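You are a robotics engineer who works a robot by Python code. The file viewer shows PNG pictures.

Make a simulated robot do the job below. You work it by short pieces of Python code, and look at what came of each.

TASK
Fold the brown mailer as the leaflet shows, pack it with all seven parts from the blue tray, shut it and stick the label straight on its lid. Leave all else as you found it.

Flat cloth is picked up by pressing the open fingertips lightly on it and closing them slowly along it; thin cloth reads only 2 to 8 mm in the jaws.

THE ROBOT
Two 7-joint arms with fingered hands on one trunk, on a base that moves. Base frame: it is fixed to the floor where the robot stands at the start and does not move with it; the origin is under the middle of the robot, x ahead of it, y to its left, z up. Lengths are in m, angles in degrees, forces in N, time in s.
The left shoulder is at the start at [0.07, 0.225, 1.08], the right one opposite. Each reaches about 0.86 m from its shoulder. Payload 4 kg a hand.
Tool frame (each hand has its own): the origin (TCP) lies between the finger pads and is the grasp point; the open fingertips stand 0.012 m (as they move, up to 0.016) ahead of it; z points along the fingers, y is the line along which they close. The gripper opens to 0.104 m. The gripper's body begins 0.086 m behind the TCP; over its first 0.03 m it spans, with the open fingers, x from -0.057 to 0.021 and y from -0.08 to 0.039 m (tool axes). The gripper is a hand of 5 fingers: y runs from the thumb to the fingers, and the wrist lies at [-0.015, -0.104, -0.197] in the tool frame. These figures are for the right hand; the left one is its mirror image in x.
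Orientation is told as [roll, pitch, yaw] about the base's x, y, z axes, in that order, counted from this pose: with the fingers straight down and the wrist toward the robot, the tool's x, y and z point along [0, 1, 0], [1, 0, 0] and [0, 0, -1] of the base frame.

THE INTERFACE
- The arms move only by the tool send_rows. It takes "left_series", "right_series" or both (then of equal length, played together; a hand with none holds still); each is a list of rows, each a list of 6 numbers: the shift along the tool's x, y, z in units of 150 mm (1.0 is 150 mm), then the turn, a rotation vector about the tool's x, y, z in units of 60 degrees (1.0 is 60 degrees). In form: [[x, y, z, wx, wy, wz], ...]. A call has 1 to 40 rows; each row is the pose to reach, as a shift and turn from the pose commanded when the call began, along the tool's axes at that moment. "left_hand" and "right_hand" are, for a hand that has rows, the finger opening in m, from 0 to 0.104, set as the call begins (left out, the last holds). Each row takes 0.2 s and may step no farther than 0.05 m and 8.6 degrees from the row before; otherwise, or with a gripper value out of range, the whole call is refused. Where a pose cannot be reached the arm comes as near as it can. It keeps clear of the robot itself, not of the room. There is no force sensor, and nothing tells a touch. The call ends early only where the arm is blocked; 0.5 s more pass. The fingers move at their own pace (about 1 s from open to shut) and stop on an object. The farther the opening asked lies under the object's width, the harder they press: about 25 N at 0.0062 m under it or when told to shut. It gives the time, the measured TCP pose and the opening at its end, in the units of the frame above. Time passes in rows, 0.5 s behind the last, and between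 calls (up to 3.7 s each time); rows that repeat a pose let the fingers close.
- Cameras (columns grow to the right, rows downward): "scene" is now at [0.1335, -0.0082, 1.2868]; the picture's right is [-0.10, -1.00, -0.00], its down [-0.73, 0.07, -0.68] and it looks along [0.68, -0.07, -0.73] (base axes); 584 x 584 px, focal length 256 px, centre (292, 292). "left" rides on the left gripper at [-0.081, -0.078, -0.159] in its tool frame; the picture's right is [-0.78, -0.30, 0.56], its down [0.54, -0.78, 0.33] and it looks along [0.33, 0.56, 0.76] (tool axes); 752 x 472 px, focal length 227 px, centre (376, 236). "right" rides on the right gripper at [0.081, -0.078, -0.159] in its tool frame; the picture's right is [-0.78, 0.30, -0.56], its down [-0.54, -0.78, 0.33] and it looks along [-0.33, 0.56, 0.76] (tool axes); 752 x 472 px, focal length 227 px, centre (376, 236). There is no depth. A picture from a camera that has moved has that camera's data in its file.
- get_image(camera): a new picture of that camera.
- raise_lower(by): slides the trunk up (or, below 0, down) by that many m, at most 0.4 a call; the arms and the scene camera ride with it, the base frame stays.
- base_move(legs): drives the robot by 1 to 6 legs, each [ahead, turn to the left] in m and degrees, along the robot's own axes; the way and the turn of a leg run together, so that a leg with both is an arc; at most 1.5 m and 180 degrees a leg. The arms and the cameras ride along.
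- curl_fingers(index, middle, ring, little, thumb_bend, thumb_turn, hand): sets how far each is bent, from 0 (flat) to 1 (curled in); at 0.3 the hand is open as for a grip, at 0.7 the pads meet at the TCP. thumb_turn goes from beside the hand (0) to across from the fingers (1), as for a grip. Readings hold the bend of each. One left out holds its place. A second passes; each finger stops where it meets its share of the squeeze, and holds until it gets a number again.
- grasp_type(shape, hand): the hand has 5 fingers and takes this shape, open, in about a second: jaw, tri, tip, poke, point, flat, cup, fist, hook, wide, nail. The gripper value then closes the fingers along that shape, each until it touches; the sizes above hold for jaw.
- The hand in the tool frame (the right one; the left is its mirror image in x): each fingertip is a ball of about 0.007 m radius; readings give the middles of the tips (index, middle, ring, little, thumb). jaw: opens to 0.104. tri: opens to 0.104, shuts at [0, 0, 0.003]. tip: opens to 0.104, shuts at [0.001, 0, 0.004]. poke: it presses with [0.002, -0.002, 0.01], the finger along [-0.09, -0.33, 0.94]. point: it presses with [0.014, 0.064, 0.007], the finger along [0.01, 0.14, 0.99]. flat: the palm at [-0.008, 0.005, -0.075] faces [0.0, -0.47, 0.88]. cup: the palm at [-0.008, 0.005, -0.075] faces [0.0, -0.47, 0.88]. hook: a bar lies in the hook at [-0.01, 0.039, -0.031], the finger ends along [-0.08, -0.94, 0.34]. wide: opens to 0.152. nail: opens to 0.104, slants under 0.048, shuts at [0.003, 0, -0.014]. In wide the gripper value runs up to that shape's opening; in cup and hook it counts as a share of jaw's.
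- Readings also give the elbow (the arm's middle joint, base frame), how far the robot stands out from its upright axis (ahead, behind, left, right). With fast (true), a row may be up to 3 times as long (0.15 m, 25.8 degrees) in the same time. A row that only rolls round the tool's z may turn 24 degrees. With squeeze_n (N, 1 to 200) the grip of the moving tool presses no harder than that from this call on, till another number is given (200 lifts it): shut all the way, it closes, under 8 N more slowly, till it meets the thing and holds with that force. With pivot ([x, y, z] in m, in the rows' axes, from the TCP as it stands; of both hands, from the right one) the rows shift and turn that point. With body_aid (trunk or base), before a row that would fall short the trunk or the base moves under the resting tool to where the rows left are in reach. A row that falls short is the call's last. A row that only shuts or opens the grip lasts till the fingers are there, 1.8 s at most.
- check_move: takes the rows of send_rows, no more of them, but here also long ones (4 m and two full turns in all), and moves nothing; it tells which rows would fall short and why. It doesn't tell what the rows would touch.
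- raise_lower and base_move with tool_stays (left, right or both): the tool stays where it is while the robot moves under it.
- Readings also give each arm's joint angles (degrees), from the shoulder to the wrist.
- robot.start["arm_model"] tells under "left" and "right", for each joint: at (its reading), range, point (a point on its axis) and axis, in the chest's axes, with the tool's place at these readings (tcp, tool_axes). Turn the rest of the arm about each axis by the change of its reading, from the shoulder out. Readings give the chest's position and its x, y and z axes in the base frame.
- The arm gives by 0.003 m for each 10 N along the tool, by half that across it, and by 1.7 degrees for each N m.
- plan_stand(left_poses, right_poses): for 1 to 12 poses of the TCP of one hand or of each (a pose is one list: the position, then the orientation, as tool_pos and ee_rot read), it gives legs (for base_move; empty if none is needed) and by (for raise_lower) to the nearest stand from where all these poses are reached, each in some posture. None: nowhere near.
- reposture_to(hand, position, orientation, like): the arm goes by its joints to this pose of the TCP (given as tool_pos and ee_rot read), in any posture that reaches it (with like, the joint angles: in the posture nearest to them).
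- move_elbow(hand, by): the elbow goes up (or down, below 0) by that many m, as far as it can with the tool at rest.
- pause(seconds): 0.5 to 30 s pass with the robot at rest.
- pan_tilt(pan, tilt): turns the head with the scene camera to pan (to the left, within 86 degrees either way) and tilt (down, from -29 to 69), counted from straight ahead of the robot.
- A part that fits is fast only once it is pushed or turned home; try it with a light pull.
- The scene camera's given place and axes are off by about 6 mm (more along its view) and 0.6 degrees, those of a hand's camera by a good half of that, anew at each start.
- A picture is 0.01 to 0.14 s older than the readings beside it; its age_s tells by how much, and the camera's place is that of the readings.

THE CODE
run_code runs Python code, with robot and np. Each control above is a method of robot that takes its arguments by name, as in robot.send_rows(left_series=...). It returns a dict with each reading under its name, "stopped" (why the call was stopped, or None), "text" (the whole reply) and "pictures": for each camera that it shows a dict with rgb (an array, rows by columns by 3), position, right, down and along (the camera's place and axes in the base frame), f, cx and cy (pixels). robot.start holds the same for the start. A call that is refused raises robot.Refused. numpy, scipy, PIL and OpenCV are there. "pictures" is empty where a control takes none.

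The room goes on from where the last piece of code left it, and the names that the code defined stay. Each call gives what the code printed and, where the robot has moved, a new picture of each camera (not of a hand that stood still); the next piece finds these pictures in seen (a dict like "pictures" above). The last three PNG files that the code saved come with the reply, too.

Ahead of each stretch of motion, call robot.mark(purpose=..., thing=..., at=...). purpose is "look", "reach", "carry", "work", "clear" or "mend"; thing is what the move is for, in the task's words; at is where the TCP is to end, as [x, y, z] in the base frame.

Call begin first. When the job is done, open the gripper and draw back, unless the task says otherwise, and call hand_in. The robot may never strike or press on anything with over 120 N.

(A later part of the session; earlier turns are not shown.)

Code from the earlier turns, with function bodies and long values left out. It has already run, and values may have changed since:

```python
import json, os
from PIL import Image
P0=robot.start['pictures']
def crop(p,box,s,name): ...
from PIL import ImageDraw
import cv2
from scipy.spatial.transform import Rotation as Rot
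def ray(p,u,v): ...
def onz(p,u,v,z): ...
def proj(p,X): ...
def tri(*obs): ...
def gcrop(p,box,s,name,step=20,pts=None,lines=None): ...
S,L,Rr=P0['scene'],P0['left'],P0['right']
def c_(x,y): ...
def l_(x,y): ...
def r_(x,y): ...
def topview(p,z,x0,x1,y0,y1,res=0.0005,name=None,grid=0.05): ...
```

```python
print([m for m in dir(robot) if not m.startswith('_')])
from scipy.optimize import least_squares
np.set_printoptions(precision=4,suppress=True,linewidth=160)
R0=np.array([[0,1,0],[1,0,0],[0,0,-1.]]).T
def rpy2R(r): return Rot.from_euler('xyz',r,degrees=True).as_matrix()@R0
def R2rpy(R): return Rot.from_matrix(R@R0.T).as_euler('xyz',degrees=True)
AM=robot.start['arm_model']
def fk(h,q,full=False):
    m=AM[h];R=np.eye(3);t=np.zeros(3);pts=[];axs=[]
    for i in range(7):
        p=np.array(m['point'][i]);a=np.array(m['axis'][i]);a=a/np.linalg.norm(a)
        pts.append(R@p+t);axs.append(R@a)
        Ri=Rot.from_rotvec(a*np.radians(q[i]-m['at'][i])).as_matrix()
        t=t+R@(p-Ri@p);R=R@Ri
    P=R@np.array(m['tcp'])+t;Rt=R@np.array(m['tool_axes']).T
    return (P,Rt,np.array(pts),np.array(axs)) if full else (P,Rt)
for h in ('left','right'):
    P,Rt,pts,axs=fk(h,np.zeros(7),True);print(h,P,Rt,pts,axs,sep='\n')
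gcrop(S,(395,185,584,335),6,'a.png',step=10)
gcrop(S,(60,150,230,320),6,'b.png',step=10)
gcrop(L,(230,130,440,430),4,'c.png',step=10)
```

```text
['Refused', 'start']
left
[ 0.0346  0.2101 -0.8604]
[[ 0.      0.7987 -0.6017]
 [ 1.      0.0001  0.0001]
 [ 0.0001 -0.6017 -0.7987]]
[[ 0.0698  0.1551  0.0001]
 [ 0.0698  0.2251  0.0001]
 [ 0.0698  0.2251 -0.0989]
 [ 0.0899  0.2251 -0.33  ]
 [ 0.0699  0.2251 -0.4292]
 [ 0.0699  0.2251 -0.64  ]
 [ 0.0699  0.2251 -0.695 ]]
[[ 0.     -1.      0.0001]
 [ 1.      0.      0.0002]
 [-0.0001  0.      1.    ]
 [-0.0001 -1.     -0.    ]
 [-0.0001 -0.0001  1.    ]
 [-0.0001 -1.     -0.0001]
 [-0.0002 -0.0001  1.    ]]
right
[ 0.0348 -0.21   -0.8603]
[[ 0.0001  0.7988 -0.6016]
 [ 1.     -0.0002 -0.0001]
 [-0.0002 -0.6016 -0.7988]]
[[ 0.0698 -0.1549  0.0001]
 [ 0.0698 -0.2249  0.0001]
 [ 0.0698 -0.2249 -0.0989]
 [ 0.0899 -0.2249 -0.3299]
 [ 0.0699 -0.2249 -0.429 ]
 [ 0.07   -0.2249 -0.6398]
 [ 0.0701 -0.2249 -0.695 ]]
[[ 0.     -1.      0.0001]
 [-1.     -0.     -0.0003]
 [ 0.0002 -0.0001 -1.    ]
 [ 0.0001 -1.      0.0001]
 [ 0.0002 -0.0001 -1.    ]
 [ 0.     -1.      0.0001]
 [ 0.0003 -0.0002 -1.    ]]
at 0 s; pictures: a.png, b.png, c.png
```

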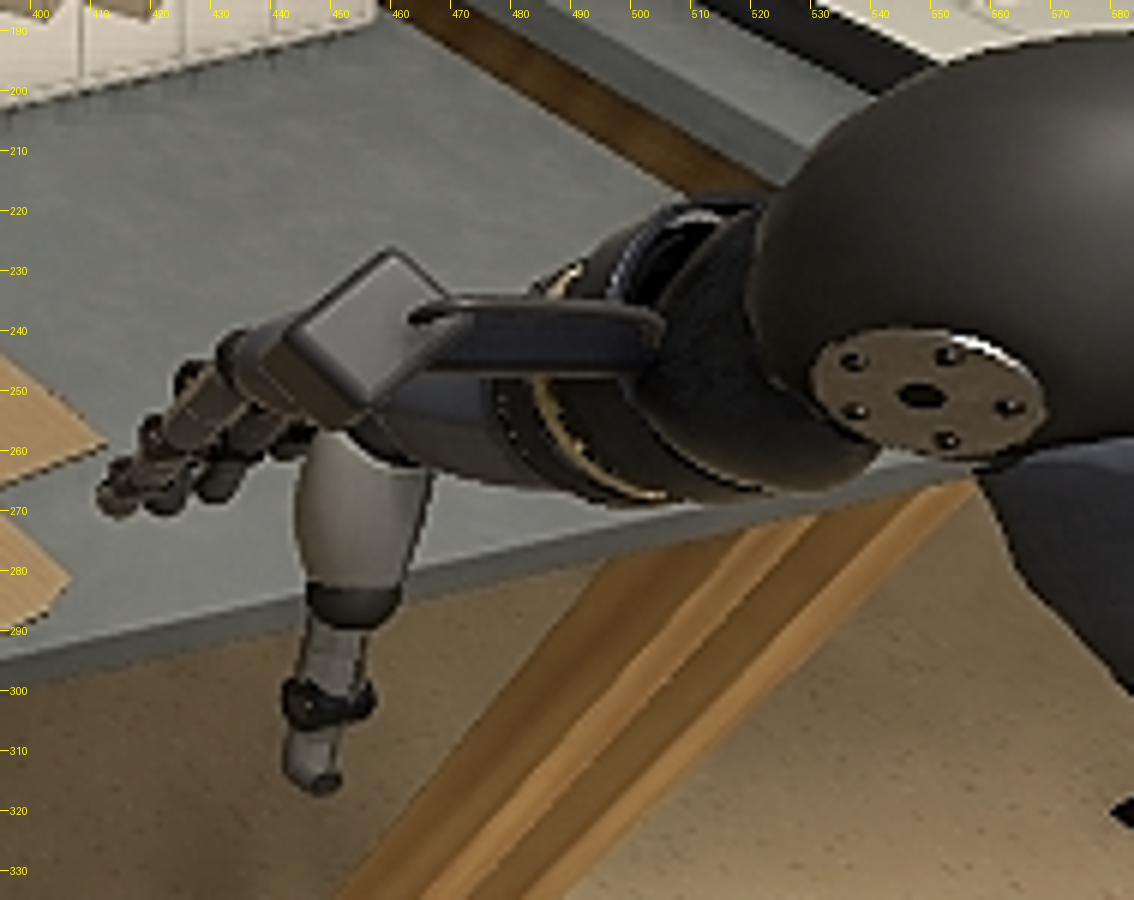

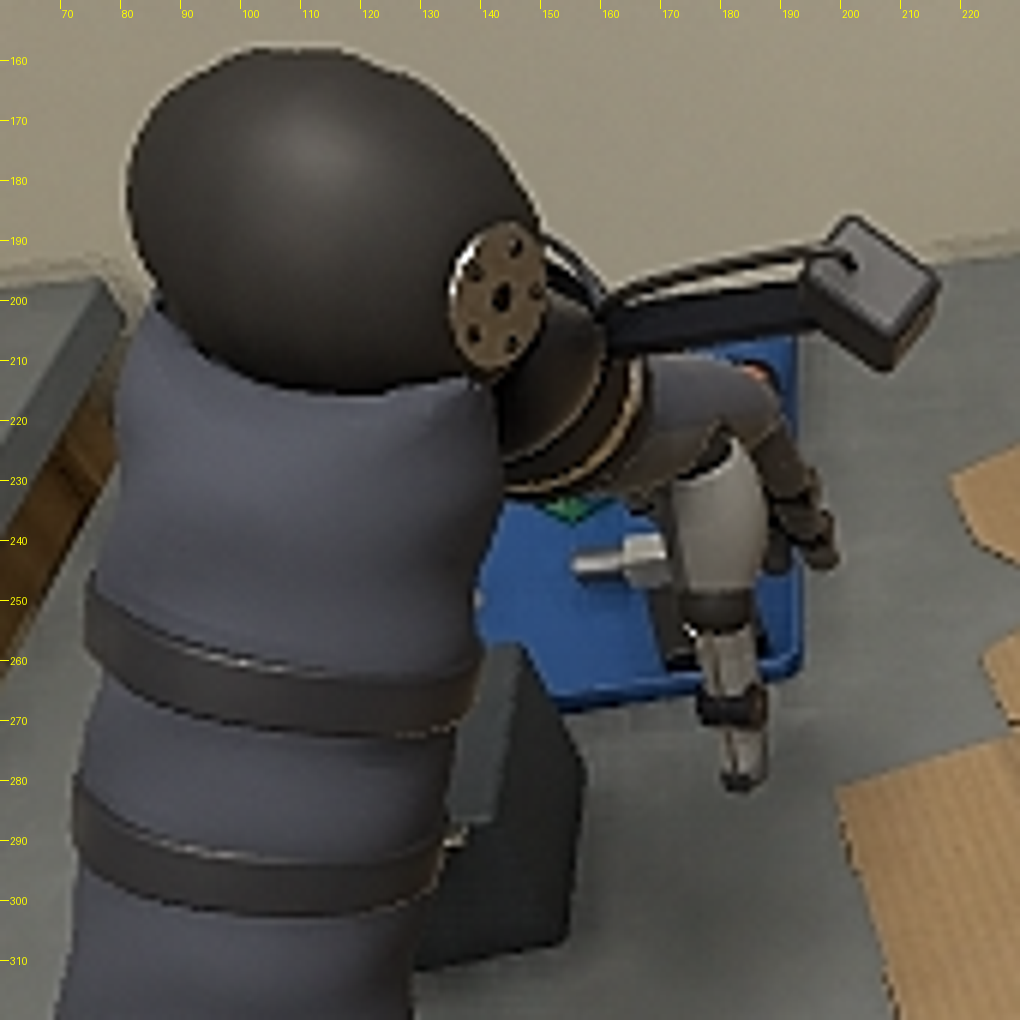

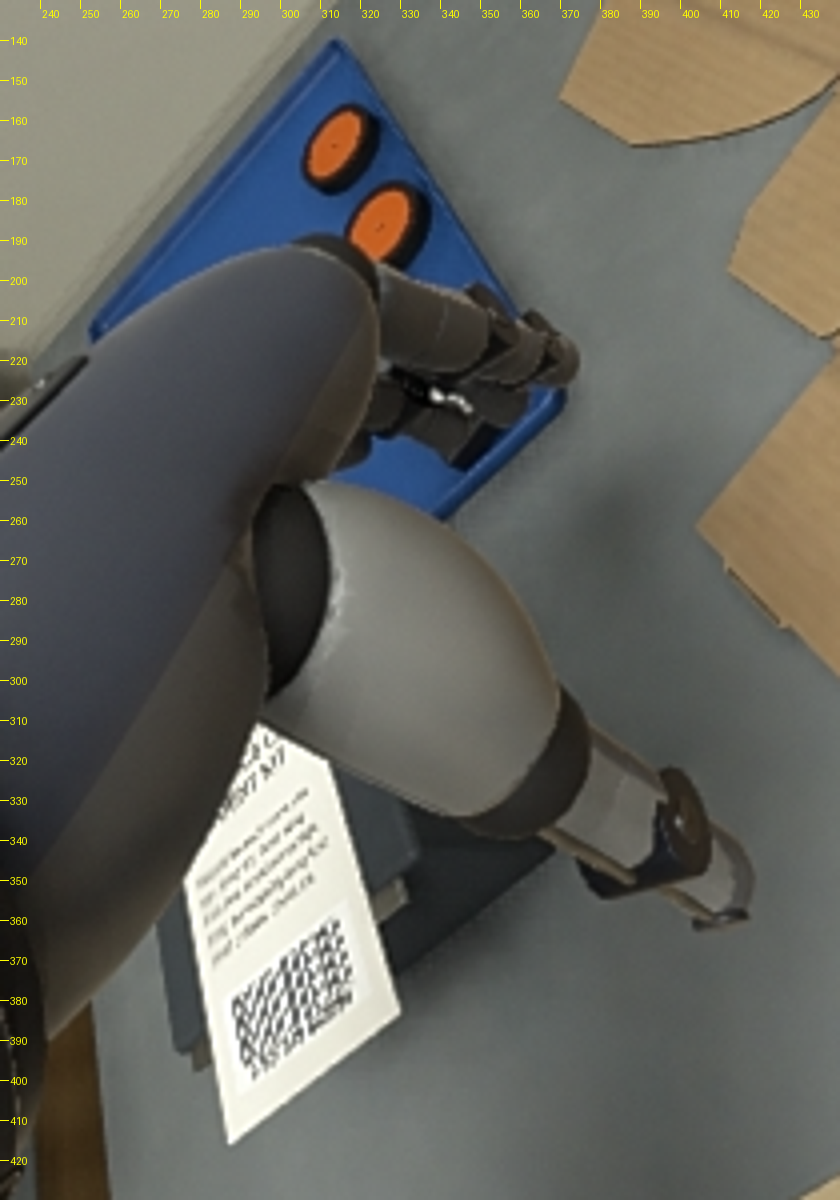

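```python
def Rx(a):return Rot.from_euler('x',a,degrees=True).as_matrix()
def Ry(a):return Rot.from_euler('y',a,degrees=True).as_matrix()
def Rz(a):return Rot.from_euler('z',a,degrees=True).as_matrix()
def ori(yaw,pitch=0,roll=0): return Rz(yaw)@Ry(-pitch)@Rx(roll)@R0
def rodr(a,t):
    K=np.array([[0,-a[2],a[1]],[a[2],0,-a[0]],[-a[1],a[0],0]]);return np.eye(3)+np.sin(t)*K+(1-np.cos(t))*K@K
AMn={h:dict(p=np.array(AM[h]['point']),a=np.array(AM[h]['axis'])/np.linalg.norm(AM[h]['axis'],axis=1)[:,None],at=np.array(AM[h]['at']),rg=np.array(AM[h]['range']),tcp=np.array(AM[h]['tcp']),ax=Rot.from_matrix(np.array(AM[h]['tool_axes']).T).as_matrix()) for h in AM}
def fk(h,q,full=False):
    m=AMn[h];R=np.eye(3);t=np.zeros(3);pts=[];axs=[]
    for i in range(7):
        p=m['p'][i];a=m['a'][i]
        pts.append(R@p+t);axs.append(R@a)
        Ri=rodr(a,np.radians(q[i]-m['at'][i]))
        t=t+R@(p-Ri@p);R=R@Ri
    P=R@m['tcp']+t;Rt=R@m['ax']
    return (P,Rt,np.array(pts),np.array(axs)) if full else (P,Rt)
def ik(h,P,R,q0=None,it=80,w=0.15):
    rg=AMn[h]['rg'];mid=rg.mean(1);half=(rg[:,1]-rg[:,0])/2
    q=np.array(q0 if q0 is not None else [25,45,-15,100,40,-60,30.],float)
    for k in range(it):
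        p,r,pts,axs=fk(h,q,True)
        e=np.r_[P-p,0.2*Rot.from_matrix(R@r.T).as_rotvec()]
        J=np.vstack([np.cross(axs,p-pts).T,0.2*axs.T])
        Ji=J.T@np.linalg.inv(J@J.T+1e-4*np.eye(6))
        s=(q-mid)/half
        dq=Ji@e+(np.eye(7)-Ji@J)@(-w*s**5*(k<it-10))
        dq*=min(1,0.3/max(1e-9,np.abs(dq).max()))
        q=np.clip(q+np.degrees(dq),rg[:,0],rg[:,1])
    p,r=fk(h,q)
    err=np.linalg.norm(np.r_[P-p,0.2*Rot.from_matrix(R@r.T).as_rotvec()])
    return q,err,np.minimum(q-rg[:,0],rg[:,1]-q).min()
TH=np.array([0,-0.06,0.002])
def viaP(pt,R,off): return np.array(pt)-R@off
keys={}
R=ori(-15,65);keys['L1']=('left',viaP((-0.15,0.09,-0.01),R,TH),R)
R=ori(-15,25);keys['L2']=('left',viaP((-0.065,0.09,0.055),R,TH),R)
R=ori(60,10);keys['Rhold']=('right',np.array((0.02,-0.06,0.012)),R)
R=ori(65,45);keys['Rscoop']=('right',viaP((0.25,-0.19,0.008),R,TH),R)
R=Ry(-60)@ori(75,45);keys['Rlid']=('right',viaP((0.09,-0.16,0.16),R,TH),R)
R=ori(80,45);keys['Rside']=('right',viaP((0,-0.29,0.008),R,TH),R)
R=ori(90,0);keys['Rroll']=('right',np.array((0,-0.125,0.03)),R)
R=ori(90,20);keys['Rroll2']=('right',np.array((0,-0.125,0.15)),R)
R=ori(0,0);keys['Rdown']=('right',np.array((-0.08,-0.1,0.06)),R)
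for D in (0.44,0.5,0.56):
  for up in (0.0,0.1,0.2,0.3):
    s=''
    for n,(h,P,R) in keys.items():
        q,e,m=ik(h,P+np.array([D,0,0.802-1.08-up]),R)
        s+=' %s:%s'%(n,'%3d'%m if e<0.002 else 'X%2d'%(e*1000))
    print(D,up,s)
# index and thumb joints from the hand camera
Pl=np.array(robot.start['left_tool_pos']);Rl=rpy2R(robot.start['left_ee_rot'])
for n,a,b in [('itip',(L,370.5,220),(S,196.5,241.5)),('dip',(L,364,216),(S,195,237)),('pip',(L,352,214),(S,192,232)),('mcp',(L,315,205),(S,185,221)),('ttip',(L,410,353),(S,184,278)),('tip_j',(L,392,338),(S,182,267.5)),('tmcp',(L,362,320),(S,180,251)),('tbase',(L,305,278),(S,177,229))]:
    X,e=tri(a,b);print(n,Rl.T@(X-Pl),e)
for f in robot.start['left_fingertips']: print(proj(L,Pl+Rl@np.array(f)),proj(S,Pl+Rl@np.array(f)))
```

```text
0.44 0.0  L1:  3 L2:X28 Rhold: 22 Rscoop: 41 Rlid: 28 Rside: 30 Rroll: 31 Rroll2: 31 Rdown:X27
0.44 0.1  L1: 16 L2:  5 Rhold: 30 Rscoop: 25 Rlid: 36 Rside: 28 Rroll: 37 Rroll2: 33 Rdown:  2
0.44 0.2  L1: 26 L2: 19 Rhold: 44 Rscoop:X35 Rlid: 50 Rside: 25 Rroll: 48 Rroll2: 40 Rdown: 14
0.44 0.3  L1: 28 L2: 37 Rhold: 52 Rscoop:X87 Rlid: 55 Rside: 19 Rroll: 55 Rroll2: 49 Rdown: 30
0.5 0.0  L1:  6 L2:  6 Rhold: 35 Rscoop:X14 Rlid: 41 Rside: 28 Rroll: 39 Rroll2: 36 Rdown:  6
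0.5 0.1  L1: 25 L2: 14 Rhold: 43 Rscoop:X42 Rlid: 49 Rside: 27 Rroll: 44 Rroll2: 40 Rdown: 11
0.5 0.2  L1: 28 L2: 27 Rhold: 52 Rscoop:X83 Rlid: 62 Rside: 23 Rroll: 49 Rroll2: 43 Rdown: 22
0.5 0.3  L1: 27 L2: 40 Rhold: 46 Rscoop:X136 Rlid: 49 Rside:X21 Rroll: 48 Rroll2: 44 Rdown: 38
0.56 0.0  L1: 11 L2: 18 Rhold: 49 Rscoop:X66 Rlid: 56 Rside: 26 Rroll: 37 Rroll2: 32 Rdown: 17
0.56 0.1  L1: 23 L2: 24 Rhold: 51 Rscoop:X96 Rlid: 64 Rside: 23 Rroll: 41 Rroll2: 36 Rdown: 21
0.56 0.2  L1: 26 L2: 37 Rhold: 46 Rscoop:X136 Rlid: 55 Rside:  5 Rroll: 46 Rroll2: 38 Rdown: 32
0.56 0.3  L1: 25 L2: 38 Rhold: 37 Rscoop:X187 Rlid: 34 Rside:X55 Rroll: 38 Rroll2: 40 Rdown: 42
itip [-0.0137  0.0424 -0.0151] [0.0052, 0.0052]
dip [-0.0152  0.0384 -0.0292] [0.0056, 0.0056]
pip [-0.0126  0.0363 -0.0425] [0.0053, 0.0053]
mcp [ 0.0026  0.0506 -0.0607] [0.0026, 0.0026]
ttip [-0.003  -0.0643 -0.006 ] [0.0045, 0.0045]
tip_j [-0.003  -0.0543 -0.0239] [0.0047, 0.0047]
tmcp [-0.0067 -0.0453 -0.0558] [0.0042, 0.0042]
tbase [-0.0061 -0.0251 -0.0897] [0.0029, 0.0029]
[365.7007 222.7198] [198.5234 244.5939]
[354.4256 231.008 ] [191.7159 245.2857]
[338.7302 237.5276] [183.415  243.7361]
[315.589  241.7769] [173.6607 238.0469]
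[402.9502 347.029 ] [186.8    279.6502]
at 0 s; pictures: none, as the robot has not moved
```

```python
Pr=np.array(robot.start['right_tool_pos']);Rrr=rpy2R(robot.start['right_ee_rot'])
tl=[Pl+Rl@np.array(f) for f in robot.start['left_fingertips']];tr=[Pr+Rrr@np.array(f) for f in robot.start['right_fingertips']]
def montage(names,out,cols=2):
    ims=[Image.open(n) for n in names];w=max(i.width for i in ims);h=max(i.height for i in ims)
    M=Image.new('RGB',(w*cols,h*((len(ims)+cols-1)//cols)))
    for k,i in enumerate(ims):M.paste(i,((k%cols)*w,(k//cols)*h))
    M.save(out)
os.makedirs('/tmp/w',exist_ok=True)
gcrop(L,(320,190,380,250),10,'/tmp/w/1.png',10,tl);gcrop(L,(370,310,430,370),10,'/tmp/w/2.png',10,tl)
gcrop(Rr,(372,195,432,255),10,'/tmp/w/3.png',10,tr);gcrop(Rr,(330,310,390,370),10,'/tmp/w/4.png',10,tr)
montage(['/tmp/w/%d.png'%i for i in (1,2,3,4)],'a.png')
print([proj(Rr,t) for t in tr],[proj(S,t) for t in tr])
```

```text
[array([385.9622, 225.2042]), array([397.7118, 234.2717]), array([412.9632, 241.8665]), array([436.4674, 244.7702]), array([347.5673, 353.6724])] [array([416.9117, 269.3234]), array([424.3133, 269.1226]), array([433.2499, 266.9606]), array([444.4234, 259.7944]), array([449.1155, 313.6546])]
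at 0 s; pictures: 3.png, 4.png, a.png
```

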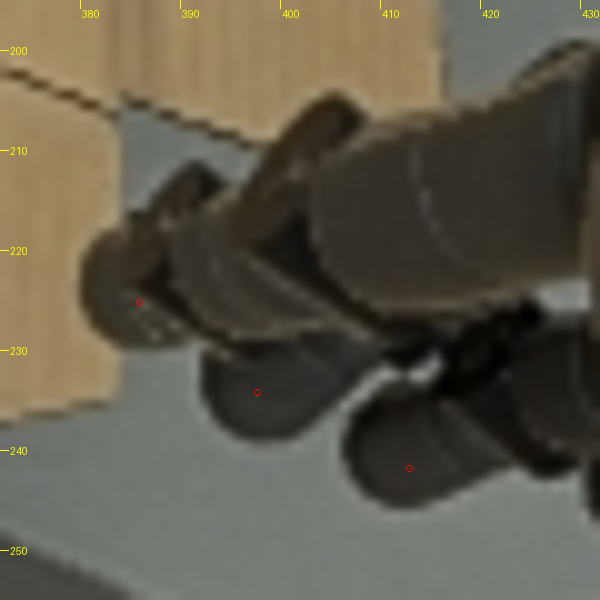

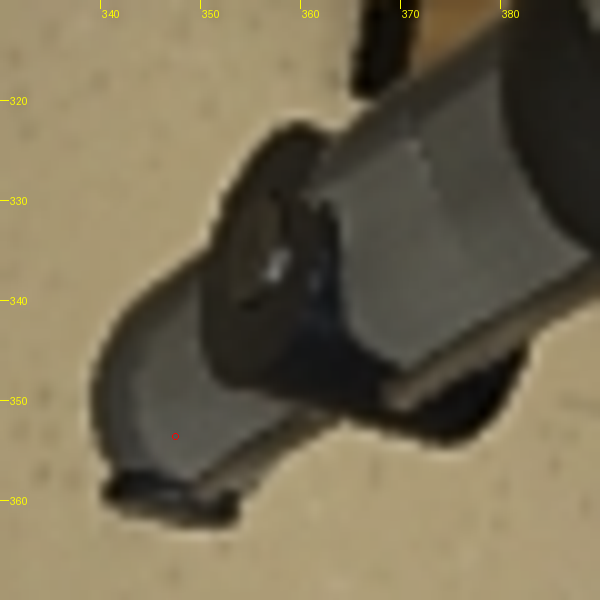

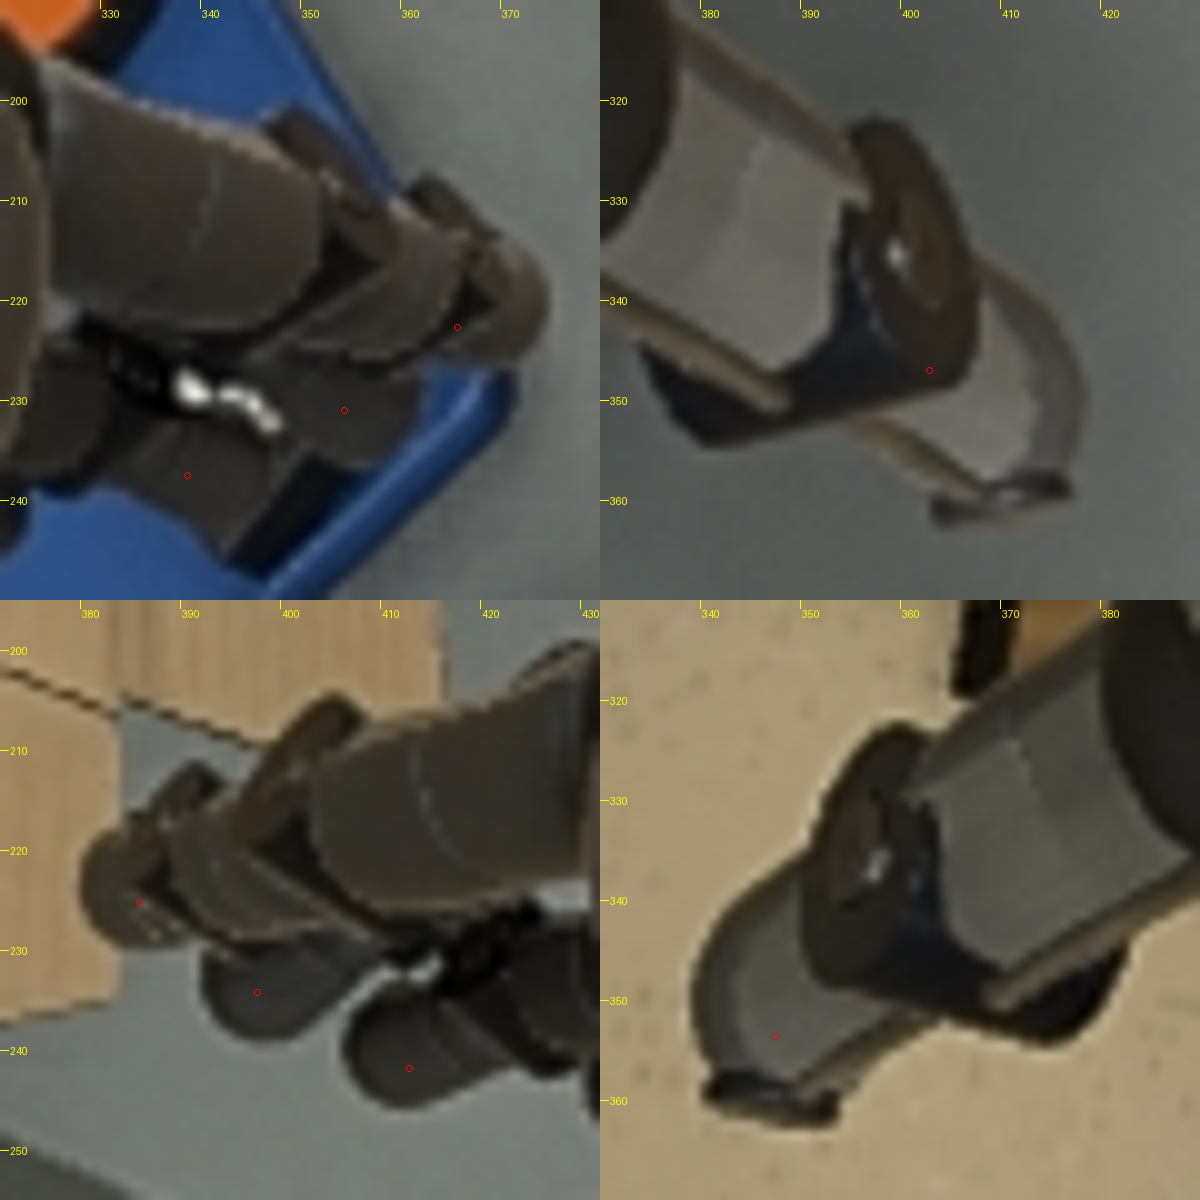

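```python
LOG=[robot.start]
robot.mark(purpose="reach",thing="brown mailer",at=[0.66,-0.12,1.05])
r=robot.raise_lower(by=0.12);print(r['stopped'],r['chest position'])
r=robot.base_move(legs=[[0,-51.0],[0.335,0],[0,69.7]]);LOG.append(r);print(r['text'])
```

```text
None [-0.0004, -0.0014, 1.1995]
time_s: 9.9
left_tool_pos: [0.7008, 0.0755, 1.0536]
left_ee_rot: [0.0, 0.0, 18.5]
left_finger_gap: 0.1038
left_shape: jaw
left_bend: [0.3, 0.3, 0.3, 0.3, 0.3, 0.97]
left_fingertips: [[-0.0058, 0.0572, 0.0025], [0.0103, 0.0587, 0.0044], [0.0279, 0.0602, -0.0001], [0.0428, 0.057, -0.0189], [-0.0001, -0.0582, 0.0026]]
left_joint angles: [48.7, 13.3, -19.1, 108.7, 17.9, -114.7, 24.4]
left_elbow: [0.4207, 0.1158, 1.001]
right_tool_pos: [0.7258, -0.4145, 1.0555]
right_ee_rot: [0.0, 0.0, 18.6]
right_finger_gap: 0.1035
right_shape: jaw
right_bend: [0.3, 0.3, 0.3, 0.3, 0.3, 0.97]
right_fingertips: [[0.0057, 0.0581, 0.003], [-0.011, 0.0587, 0.0044], [-0.0285, 0.0588, 0.0], [-0.0429, 0.0571, -0.0194], [0.0, -0.06, 0.0016]]
right_joint angles: [35.4, 68.5, -15.4, 133.4, 63.0, -93.0, 45.2]
right_elbow: [0.5272, -0.7166, 1.1056]
trunk travel left (down, up): [-0.695, 0.245]
robot x, y, heading: [0.2118, -0.2618, 18.3]
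stands out: [0.651, 0.27, 0.36, 0.609]
chest position: [0.2089, -0.2635, 1.1995]
chest axes: [[0.9482, 0.3178, -0.0002], [-0.3178, 0.9482, -0.0002], [0.0002, 0.0002, 1.0]]
head pan, tilt: [-5.5, 47.0]
at 10 s; pictures: scene, right, left
```

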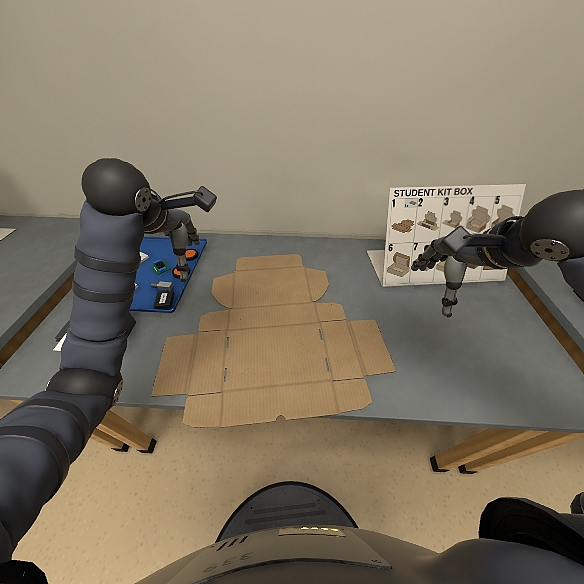

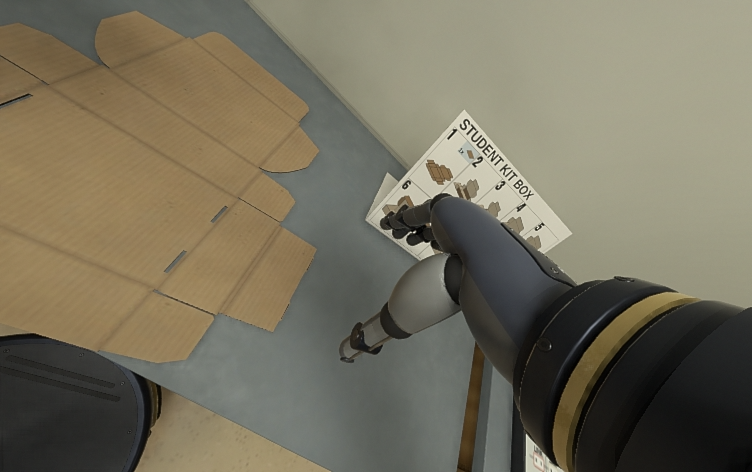

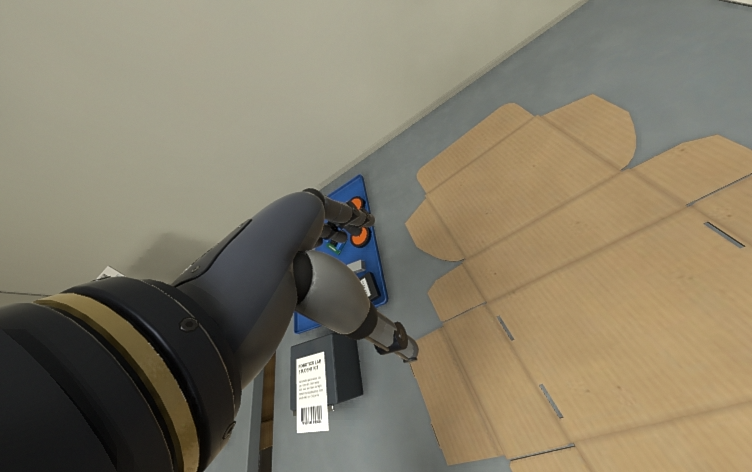

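```python
P1=r['pictures']
CAL={c:np.zeros(6) for c in ('scene','left','right')}
def cal(p,c,d=None):
    d=CAL[c] if d is None else d
    A=np.stack([p['right'],p['down'],p['along']],1)
    A=Rot.from_matrix(A).as_matrix()
    q=dict(p);q['position']=np.array(p['position'])+A@d[:3]
    B=A@Rot.from_rotvec(d[3:]).as_matrix()
    q['right'],q['down'],q['along']=B.T;return q
BOX=dict(c=np.array([0.659,-0.121,0.805]),yaw=18.8)
def b2w(p,B=None):
    B=B or BOX;return np.asarray(p,float)@Rz(B['yaw']).T+B['c']
def w2b(p,B=None):
    B=B or BOX;return (np.asarray(p,float)-B['c'])@Rz(B['yaw'])
def patch(p,cx,cy,half,res=0.0005,z=0,gray=True):
    g=np.arange(-half,half+1e-9,res);Y,X=np.meshgrid(cy-g,cx-g)
    uv=proj(p,b2w(np.stack([X,Y,np.full_like(X,z)],-1))).astype(np.float32)-0.5
    ok=uv.min()>1 and uv[...,0].max()<p['rgb'].shape[1]-1 and uv[...,1].max()<p['rgb'].shape[0]-1
    im=cv2.remap(p['rgb'],uv[...,0],uv[...,1],cv2.INTER_CUBIC)
    return im,ok
def bview(p,x0,x1,y0,y1,z=0,res=0.0005,name=None,grid=0.05,lines=None):
    xs=np.arange(x1,x0,-res);ys=np.arange(y1,y0,-res)
    Y,X=np.meshgrid(ys,xs)
    W=b2w(np.stack([X,Y,np.full_like(X,z)],-1))
    uv=proj(p,W).astype(np.float32)-0.5
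    uv[((W-p['position'])@p['along'])<0.01]=-10
    im=Image.fromarray(cv2.remap(p['rgb'],uv[...,0],uv[...,1],cv2.INTER_CUBIC));d=ImageDraw.Draw(im)
    if grid:
      for x in np.arange(np.ceil(x0/grid)*grid,x1,grid):
        rr=(x1-x)/res;d.text((2,rr),'%.2f'%x,fill=(255,255,0))
        for y in np.arange(np.ceil(y0/grid)*grid,y1,grid):
            c=(y1-y)/res;d.line([(c-3,rr),(c+3,rr)],fill=(255,0,0));d.line([(c,rr-3),(c,rr+3)],fill=(255,0,0))
      for y in np.arange(np.ceil(y0/grid)*grid,y1,grid):
        d.text(((y1-y)/res,2),'%.2f'%y,fill=(255,255,0))
    if lines is not None:
        for Ln in lines: d.line([((y1-q[1])/res,(x1-q[0])/res) for q in Ln],fill=(0,255,0))
    if name: im.save(name)
    return im
bview(P1['left'],-0.2,0.45,-0.33,0.33,name='a.png')
bview(P1['right'],-0.2,0.45,-0.33,0.33,name='b.png')
bview(P1['scene'],-0.2,0.45,-0.33,0.33,name='c.png')
```

```text
Traceback (most recent call last):
  File "code9", line 40, in <module>
    bview(P1['left'],-0.2,0.45,-0.33,0.33,name='a.png')
          ~~^^^^^^^^
KeyError: 'left'
at 10 s; pictures: none, as the robot has not moved
```

```python
P1=dict(seen);print(P1.keys(),r['pictures'].keys())
bview(P1['left'],-0.2,0.45,-0.33,0.33,name='a.png')
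bview(P1['right'],-0.2,0.45,-0.33,0.33,name='b.png')
bview(P1['scene'],-0.2,0.45,-0.33,0.33,name='c.png')
```

```text
dict_keys(['scene', 'right', 'left']) dict_keys([])
at 10 s; pictures: a.png, b.png, c.png
```

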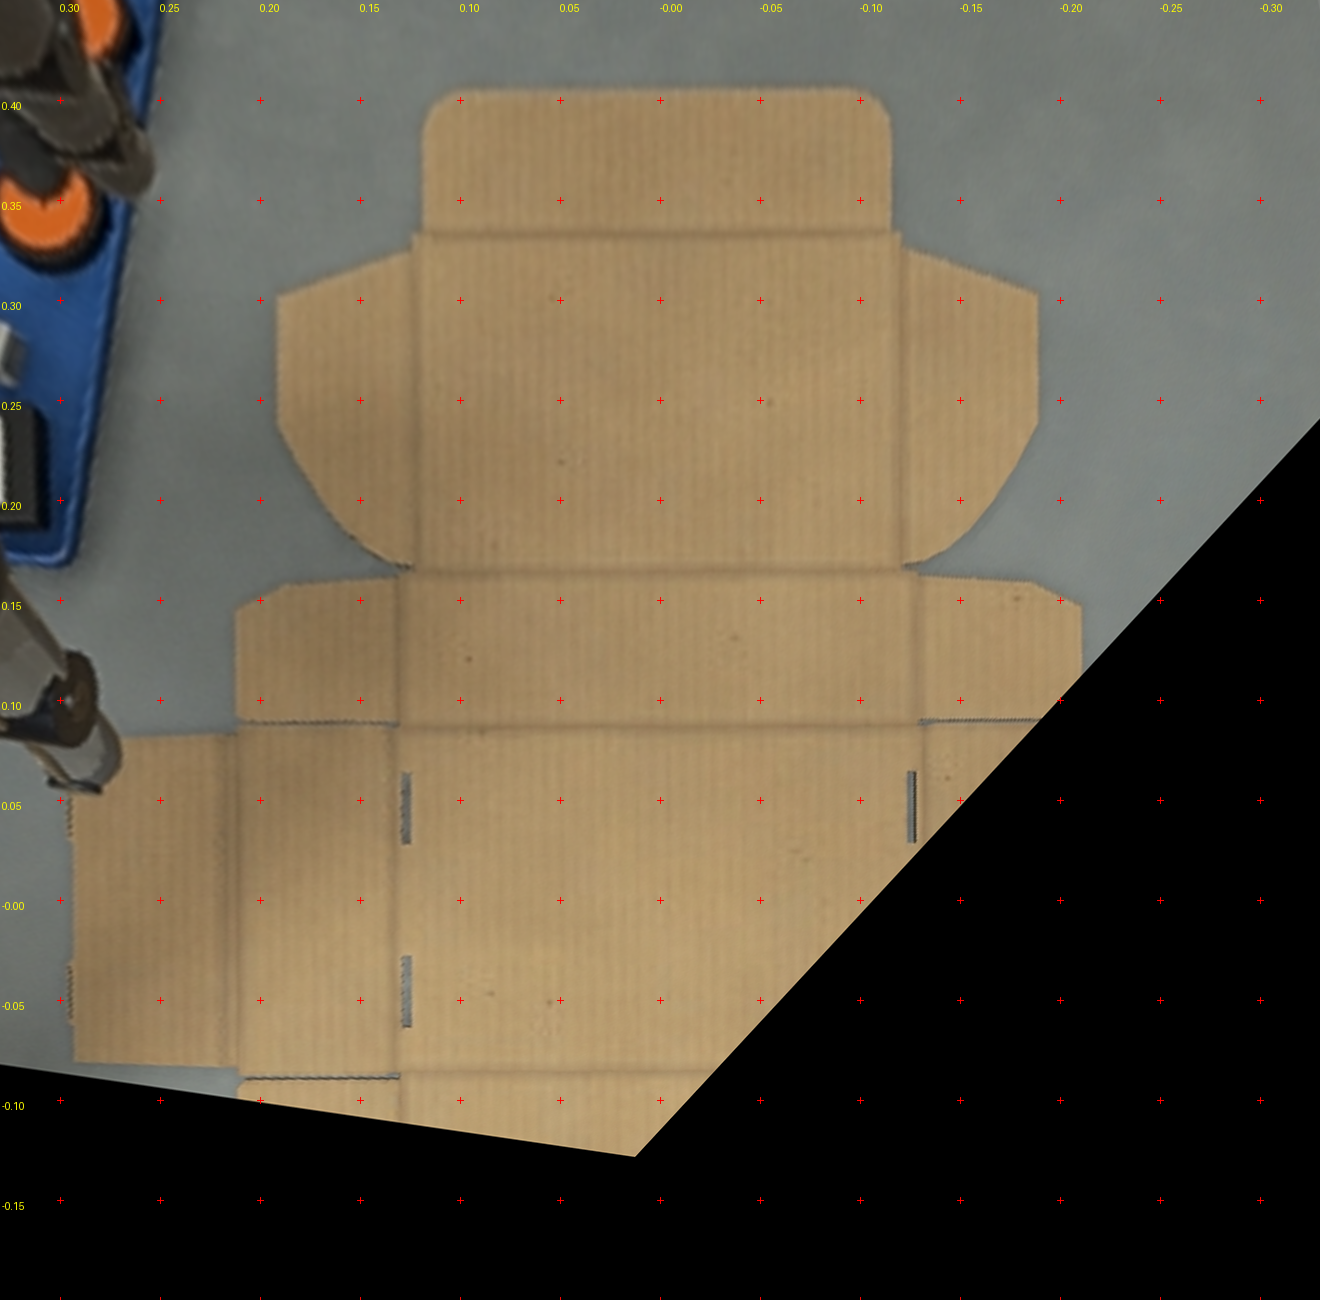

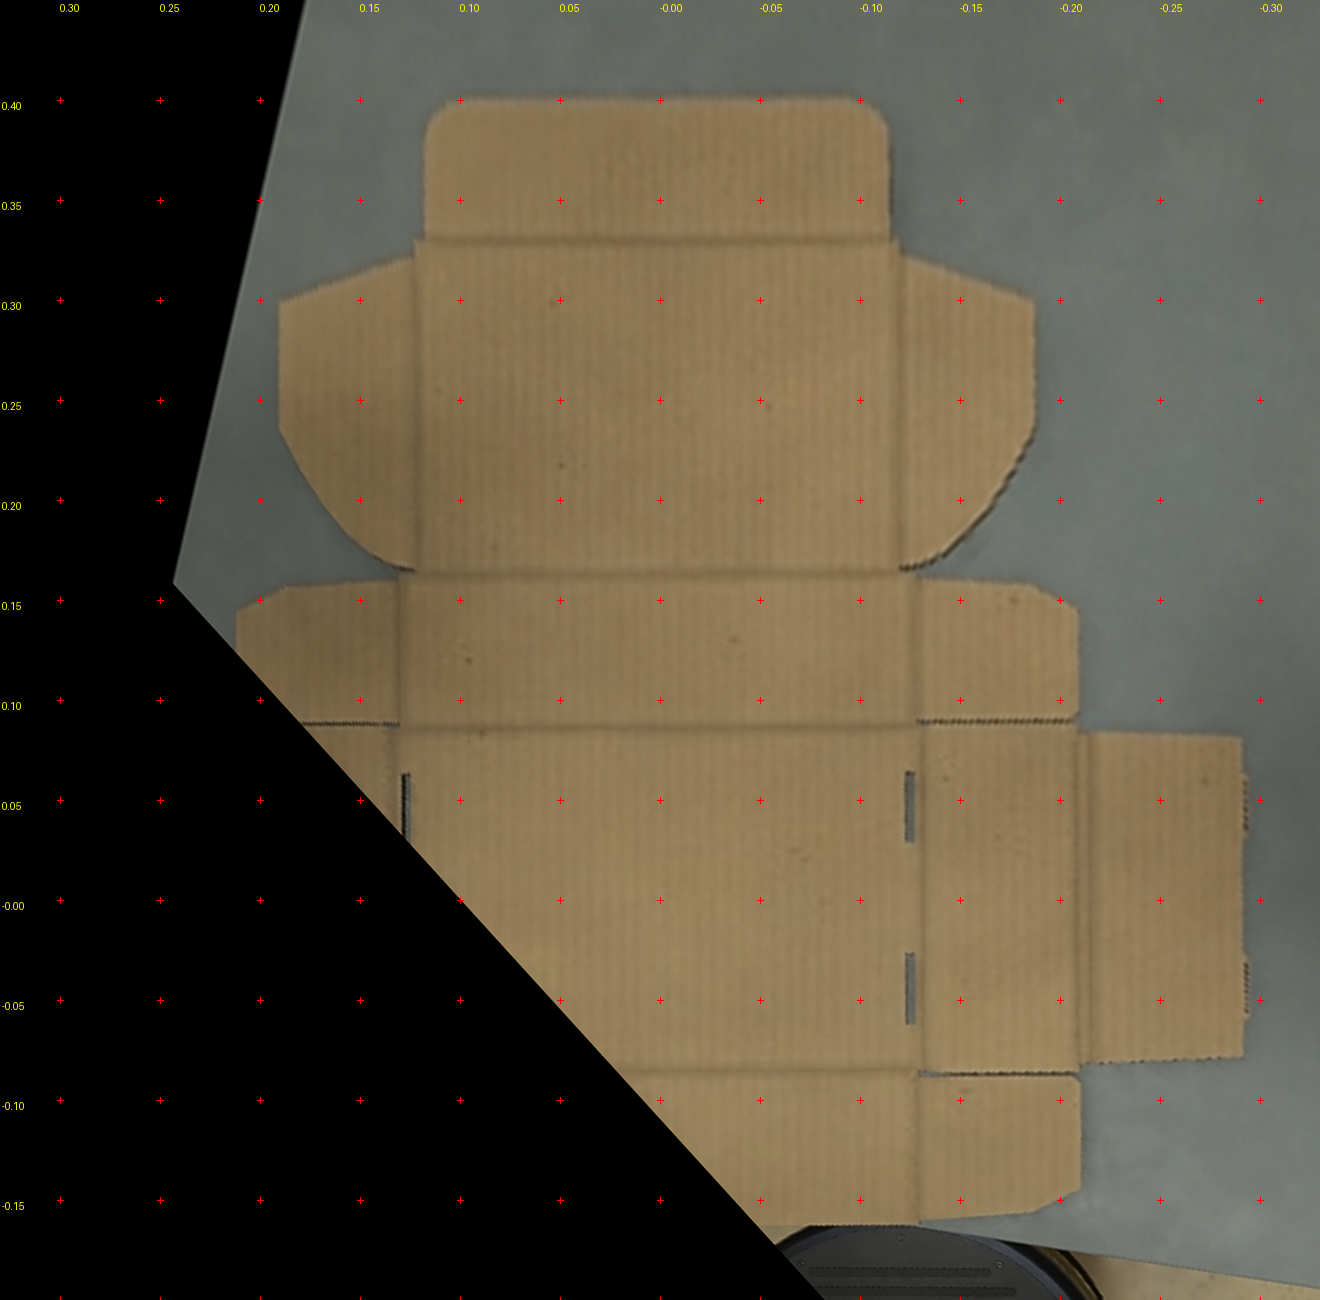

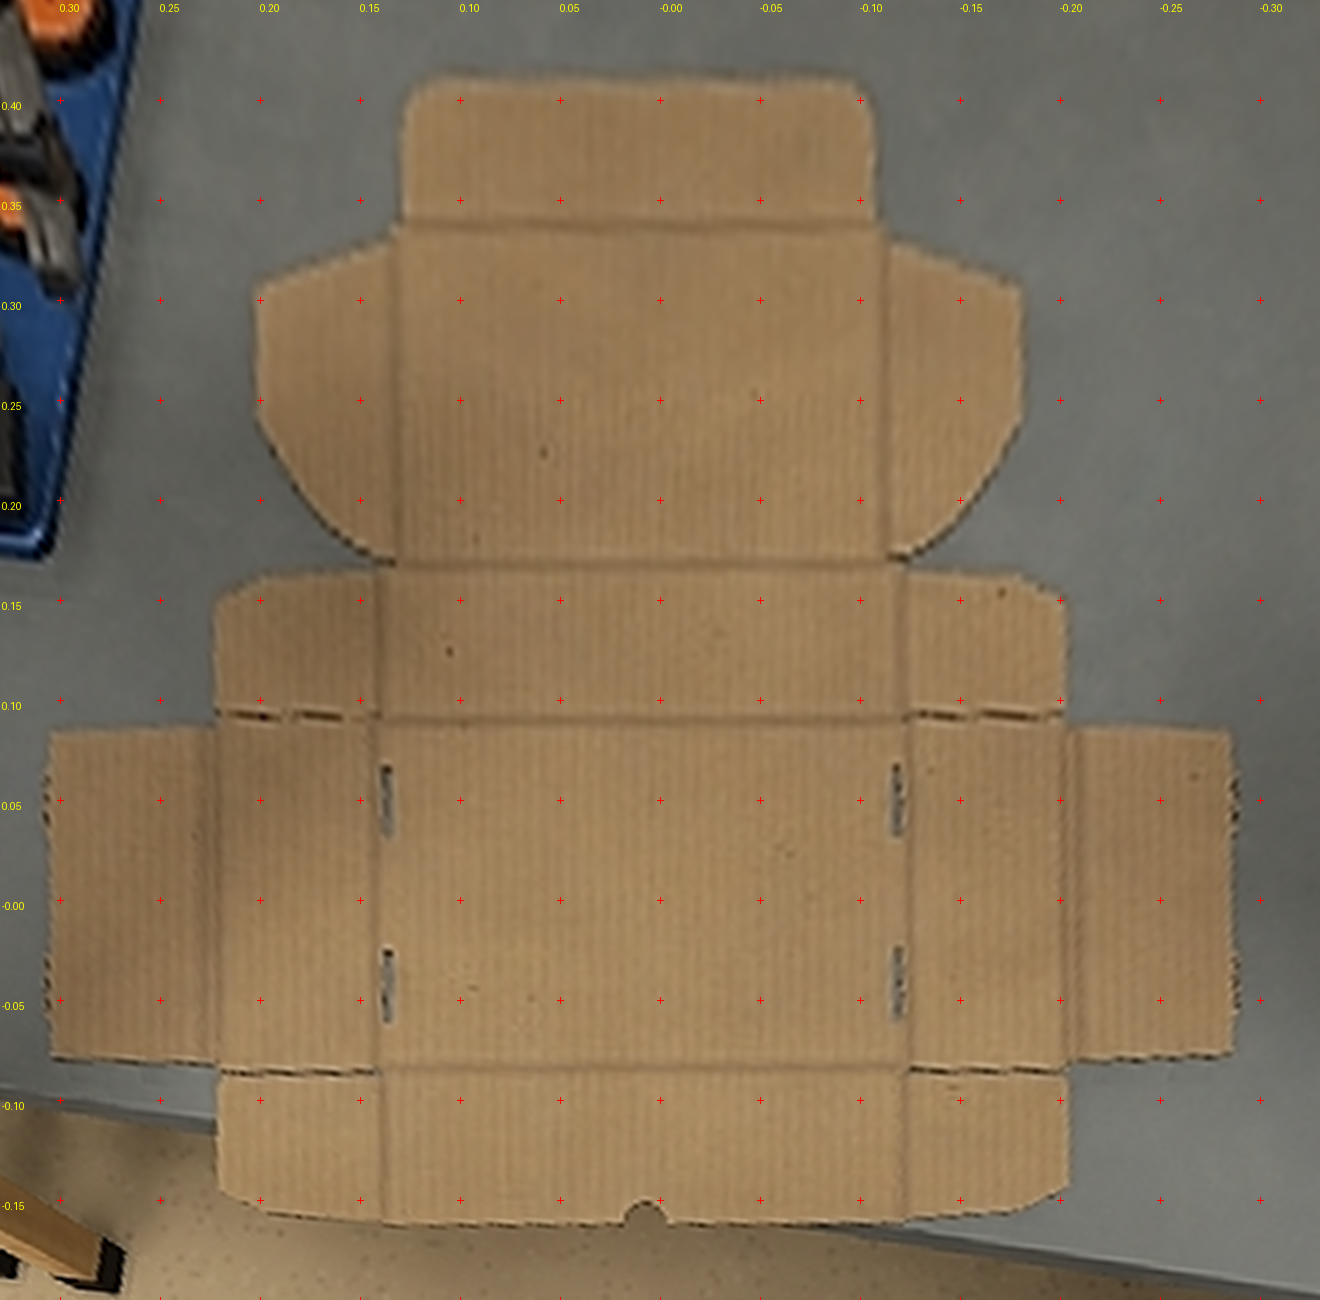

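```python
feats=[]
for s in (1,-1):
    for x,y in [(0.046,0.126),(-0.046,0.126),(0.088,0.131),(-0.087,0.131),(0.166,0.127),(0.333,0.12),(0.40,0.112),(0.301,0.19),(0.238,0.19),(0.15,0.208),(0.086,0.21),(-0.086,0.21),(0.082,0.292),(-0.08,0.292),(-0.148,0.208)]:
        feats.append((x,s*y))
feats.append((-0.158,0.0))
views=[(P0,'scene'),(P0,'left'),(P0,'right'),(P1,'scene'),(P1,'left'),(P1,'right')]
def prep(im):
    f=im.astype(np.float32);g=f.mean(2);c=(f[...,0]-f[...,2])
    o=np.stack([g*0.7,c],-1);o=cv2.GaussianBlur(o,(0,0),2.0)
    return o-cv2.GaussianBlur(o,(0,0),20)
def match(T,I):
    m=cv2.matchTemplate(I,T,cv2.TM_CCOEFF_NORMED);_,v,_,(j,i)=cv2.minMaxLoc(m)
    if i in(0,m.shape[0]-1) or j in(0,m.shape[1]-1):return 0,0,0
    di=0.5*(m[i-1,j]-m[i+1,j])/(m[i-1,j]-2*m[i,j]+m[i+1,j]);dj=0.5*(m[i,j-1]-m[i,j+1])/(m[i,j-1]-2*m[i,j]+m[i,j+1])
    return v,i+di-(m.shape[0]-1)/2,j+dj-(m.shape[1]-1)/2
OBS=[]
for k,(x,y) in enumerate(feats):
    for ref in ([P1['left'],P0['left'],P1['right'],P0['right']] if y>0 else [P1['right'],P0['right'],P1['left']]):
        T,ok=patch(ref,x,y,0.024)
        if ok and T.mean(2).min()>35 or ok and np.percentile(T.mean(2),5)>60:break
    else: continue
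    T=prep(patch(ref,x,y,0.04)[0])[32:-32,32:-32]
    for PP,c in views:
        if not patch(PP[c],x,y,0.02)[1]:continue
        I=prep(patch(PP[c],x,y,0.04)[0]);v,di,dj=match(T,I)
        if v>0.72:
            OBS.append((k,PP[c],c,proj(PP[c],b2w([x-di*0.0005,y-dj*0.0005,0])),v))
print(len(OBS))
FIX=[(P0['left'],'left',Pl+Rl@np.array([-0.006,0.0585,0.003]),(368.7,220.6)),(P0['left'],'left',Pl+Rl@np.array([0,-0.059,0.002]),(409.8,349.3)),
     (P0['right'],'right',Pr+Rrr@np.array([0.006,0.0585,0.003]),(386,223.7)),(P0['right'],'right',Pr+Rrr@np.array([0,-0.059,0.002]),(347.5,349.5)),
     (P0['right'],'right',Pr+Rrr@np.array([-0.011,0.059,0.004]),(398.3,232.8)),(P0['right'],'right',Pr+Rrr@np.array([-0.028,0.0595,0.0]),(412.3,239.6)),
     (S,'scene',Pl+Rl@np.array([-0.006,0.0585,0.003]),(196.5,241.7)),(S,'scene',Pl+Rl@np.array([0,-0.059,0.002]),(184,278.3)),
     (S,'scene',Pr+Rrr@np.array([0.006,0.0585,0.003]),(414.5,268)),(S,'scene',Pr+Rrr@np.array([0,-0.059,0.002]),(447,312.5))]
cams=['scene','left','right']
def res(v):
    D={c:v[6*i:6*i+6] for i,c in enumerate(cams)};z0=v[18];X=v[19:].reshape(-1,3);out=[]
    cache={}
    for k,p,c,uv,w in OBS:
        if id(p) not in cache:cache[id(p)]=cal(p,c,D[c])
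        out+=list((proj(cache[id(p)],b2w(X[k]))-uv)/0.4)
    for p,c,Xw,uv in FIX: out+=list((proj(cal(p,c,D[c]),Xw)-uv)/0.8)
    for c in cams:
        sc=1 if c=='scene' else 0.6
        out+=list(D[c][:3]/(np.array([0.004,0.004,0.007])*sc))+list(D[c][3:]/(np.radians(0.45)*sc))
    out+=list((X[:,2]-z0)/0.002)+list((X[:,:2]-np.array(feats)).ravel()/0.02)
    return np.array(out)
v0=np.r_[np.zeros(19),np.c_[feats,np.zeros(len(feats))].ravel()]
sol=least_squares(res,v0,loss='soft_l1',x_scale=0.003);v=sol.x
for i,c in enumerate(cams):CAL[c]=v[6*i:6*i+6];print(c,CAL[c][:3],np.degrees(CAL[c][3:]))
print('z0',v[18],'rms',np.sqrt(np.mean(sol.fun[:2*len(OBS)]**2))*0.4, sol.fun[2*len(OBS):2*len(OBS)+20]*0.8)
X=v[19:].reshape(-1,3)
for k,f in enumerate(feats):print(f,X[k],sum(o[0]==k for o in OBS))
```

```text
122
scene [0.0024 0.003  0.0016] [ 0.0381  0.2348 -0.2885]
left [-0.0033  0.0003  0.0023] [-0.158   0.1789  0.0842]
right [-0.0005  0.0019 -0.0022] [0.2816 0.1291 0.0562]
z0 -0.00141520224079579 rms 0.14069293993230486 [-0.4131  0.1161 -2.5021 -0.7531 -0.251   0.3608  0.9746 -0.1311 -0.4872  0.3855  0.1006  0.6891  0.0266  0.9297 -0.1158 -0.5159  0.2104  0.5326 -0.6362
  0.1259]
(0.046, 0.126) [ 0.0463  0.1288 -0.0011] 5
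(-0.046, 0.126) [-0.0459  0.1285 -0.0012] 5
(0.088, 0.131) [ 0.0885  0.134  -0.0017] 3
(-0.087, 0.131) [-0.0854  0.1335 -0.0012] 4
(0.166, 0.127) [ 0.1664  0.1305 -0.0015] 5
(0.333, 0.12) [ 0.3338  0.1238 -0.0017] 5
(0.4, 0.112) [ 0.4005  0.1157 -0.0014] 5
(0.301, 0.19) [ 0.3019  0.1936 -0.002 ] 4
(0.238, 0.19) [ 0.2383  0.1938 -0.0013] 5
(0.15, 0.208) [ 0.1505  0.2114 -0.0017] 4
(0.086, 0.21) [ 0.0864  0.2136 -0.0019] 4
(-0.086, 0.21) [-0.0843  0.2128 -0.0017] 3
(0.082, 0.292) [ 0.0842  0.295  -0.0016] 3
(-0.08, 0.292) [-0.0782  0.295  -0.001 ] 2
(-0.148, 0.208) [-0.1466  0.2107 -0.0014] 1
(0.046, -0.126) [ 0.0464 -0.1249 -0.0014] 3
(-0.046, -0.126) [-0.0463 -0.1251 -0.0012] 3
(0.088, -0.131) [ 0.0888 -0.1297 -0.0015] 4
(-0.087, -0.131) [-0.0875 -0.1302 -0.0013] 3
(0.166, -0.127) [ 0.1678 -0.1255 -0.0018] 5
(0.333, -0.12) [ 0.3373 -0.1179 -0.0013] 6
(0.4, -0.112) [ 0.4056 -0.1097 -0.0012] 6
(0.301, -0.19) [ 0.3047 -0.1888 -0.0012] 5
(0.238, -0.19) [ 0.2405 -0.189  -0.0013] 5
(0.15, -0.208) [ 0.1516 -0.2073 -0.0012] 4
(0.086, -0.21) [ 0.0869 -0.2095 -0.0015] 4
(-0.086, -0.21) [-0.0866 -0.2097 -0.0013] 4
(0.082, -0.292) [ 0.0832 -0.292  -0.0014] 4
(-0.08, -0.292) [-0.0803 -0.292  -0.0008] 2
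(-0.148, -0.208) [-0.1489 -0.2078 -0.0012] 3
(-0.158, 0.0) [-0.1575  0.0009 -0.0017] 3
at 10 s; pictures: none, as the robot has not moved
```

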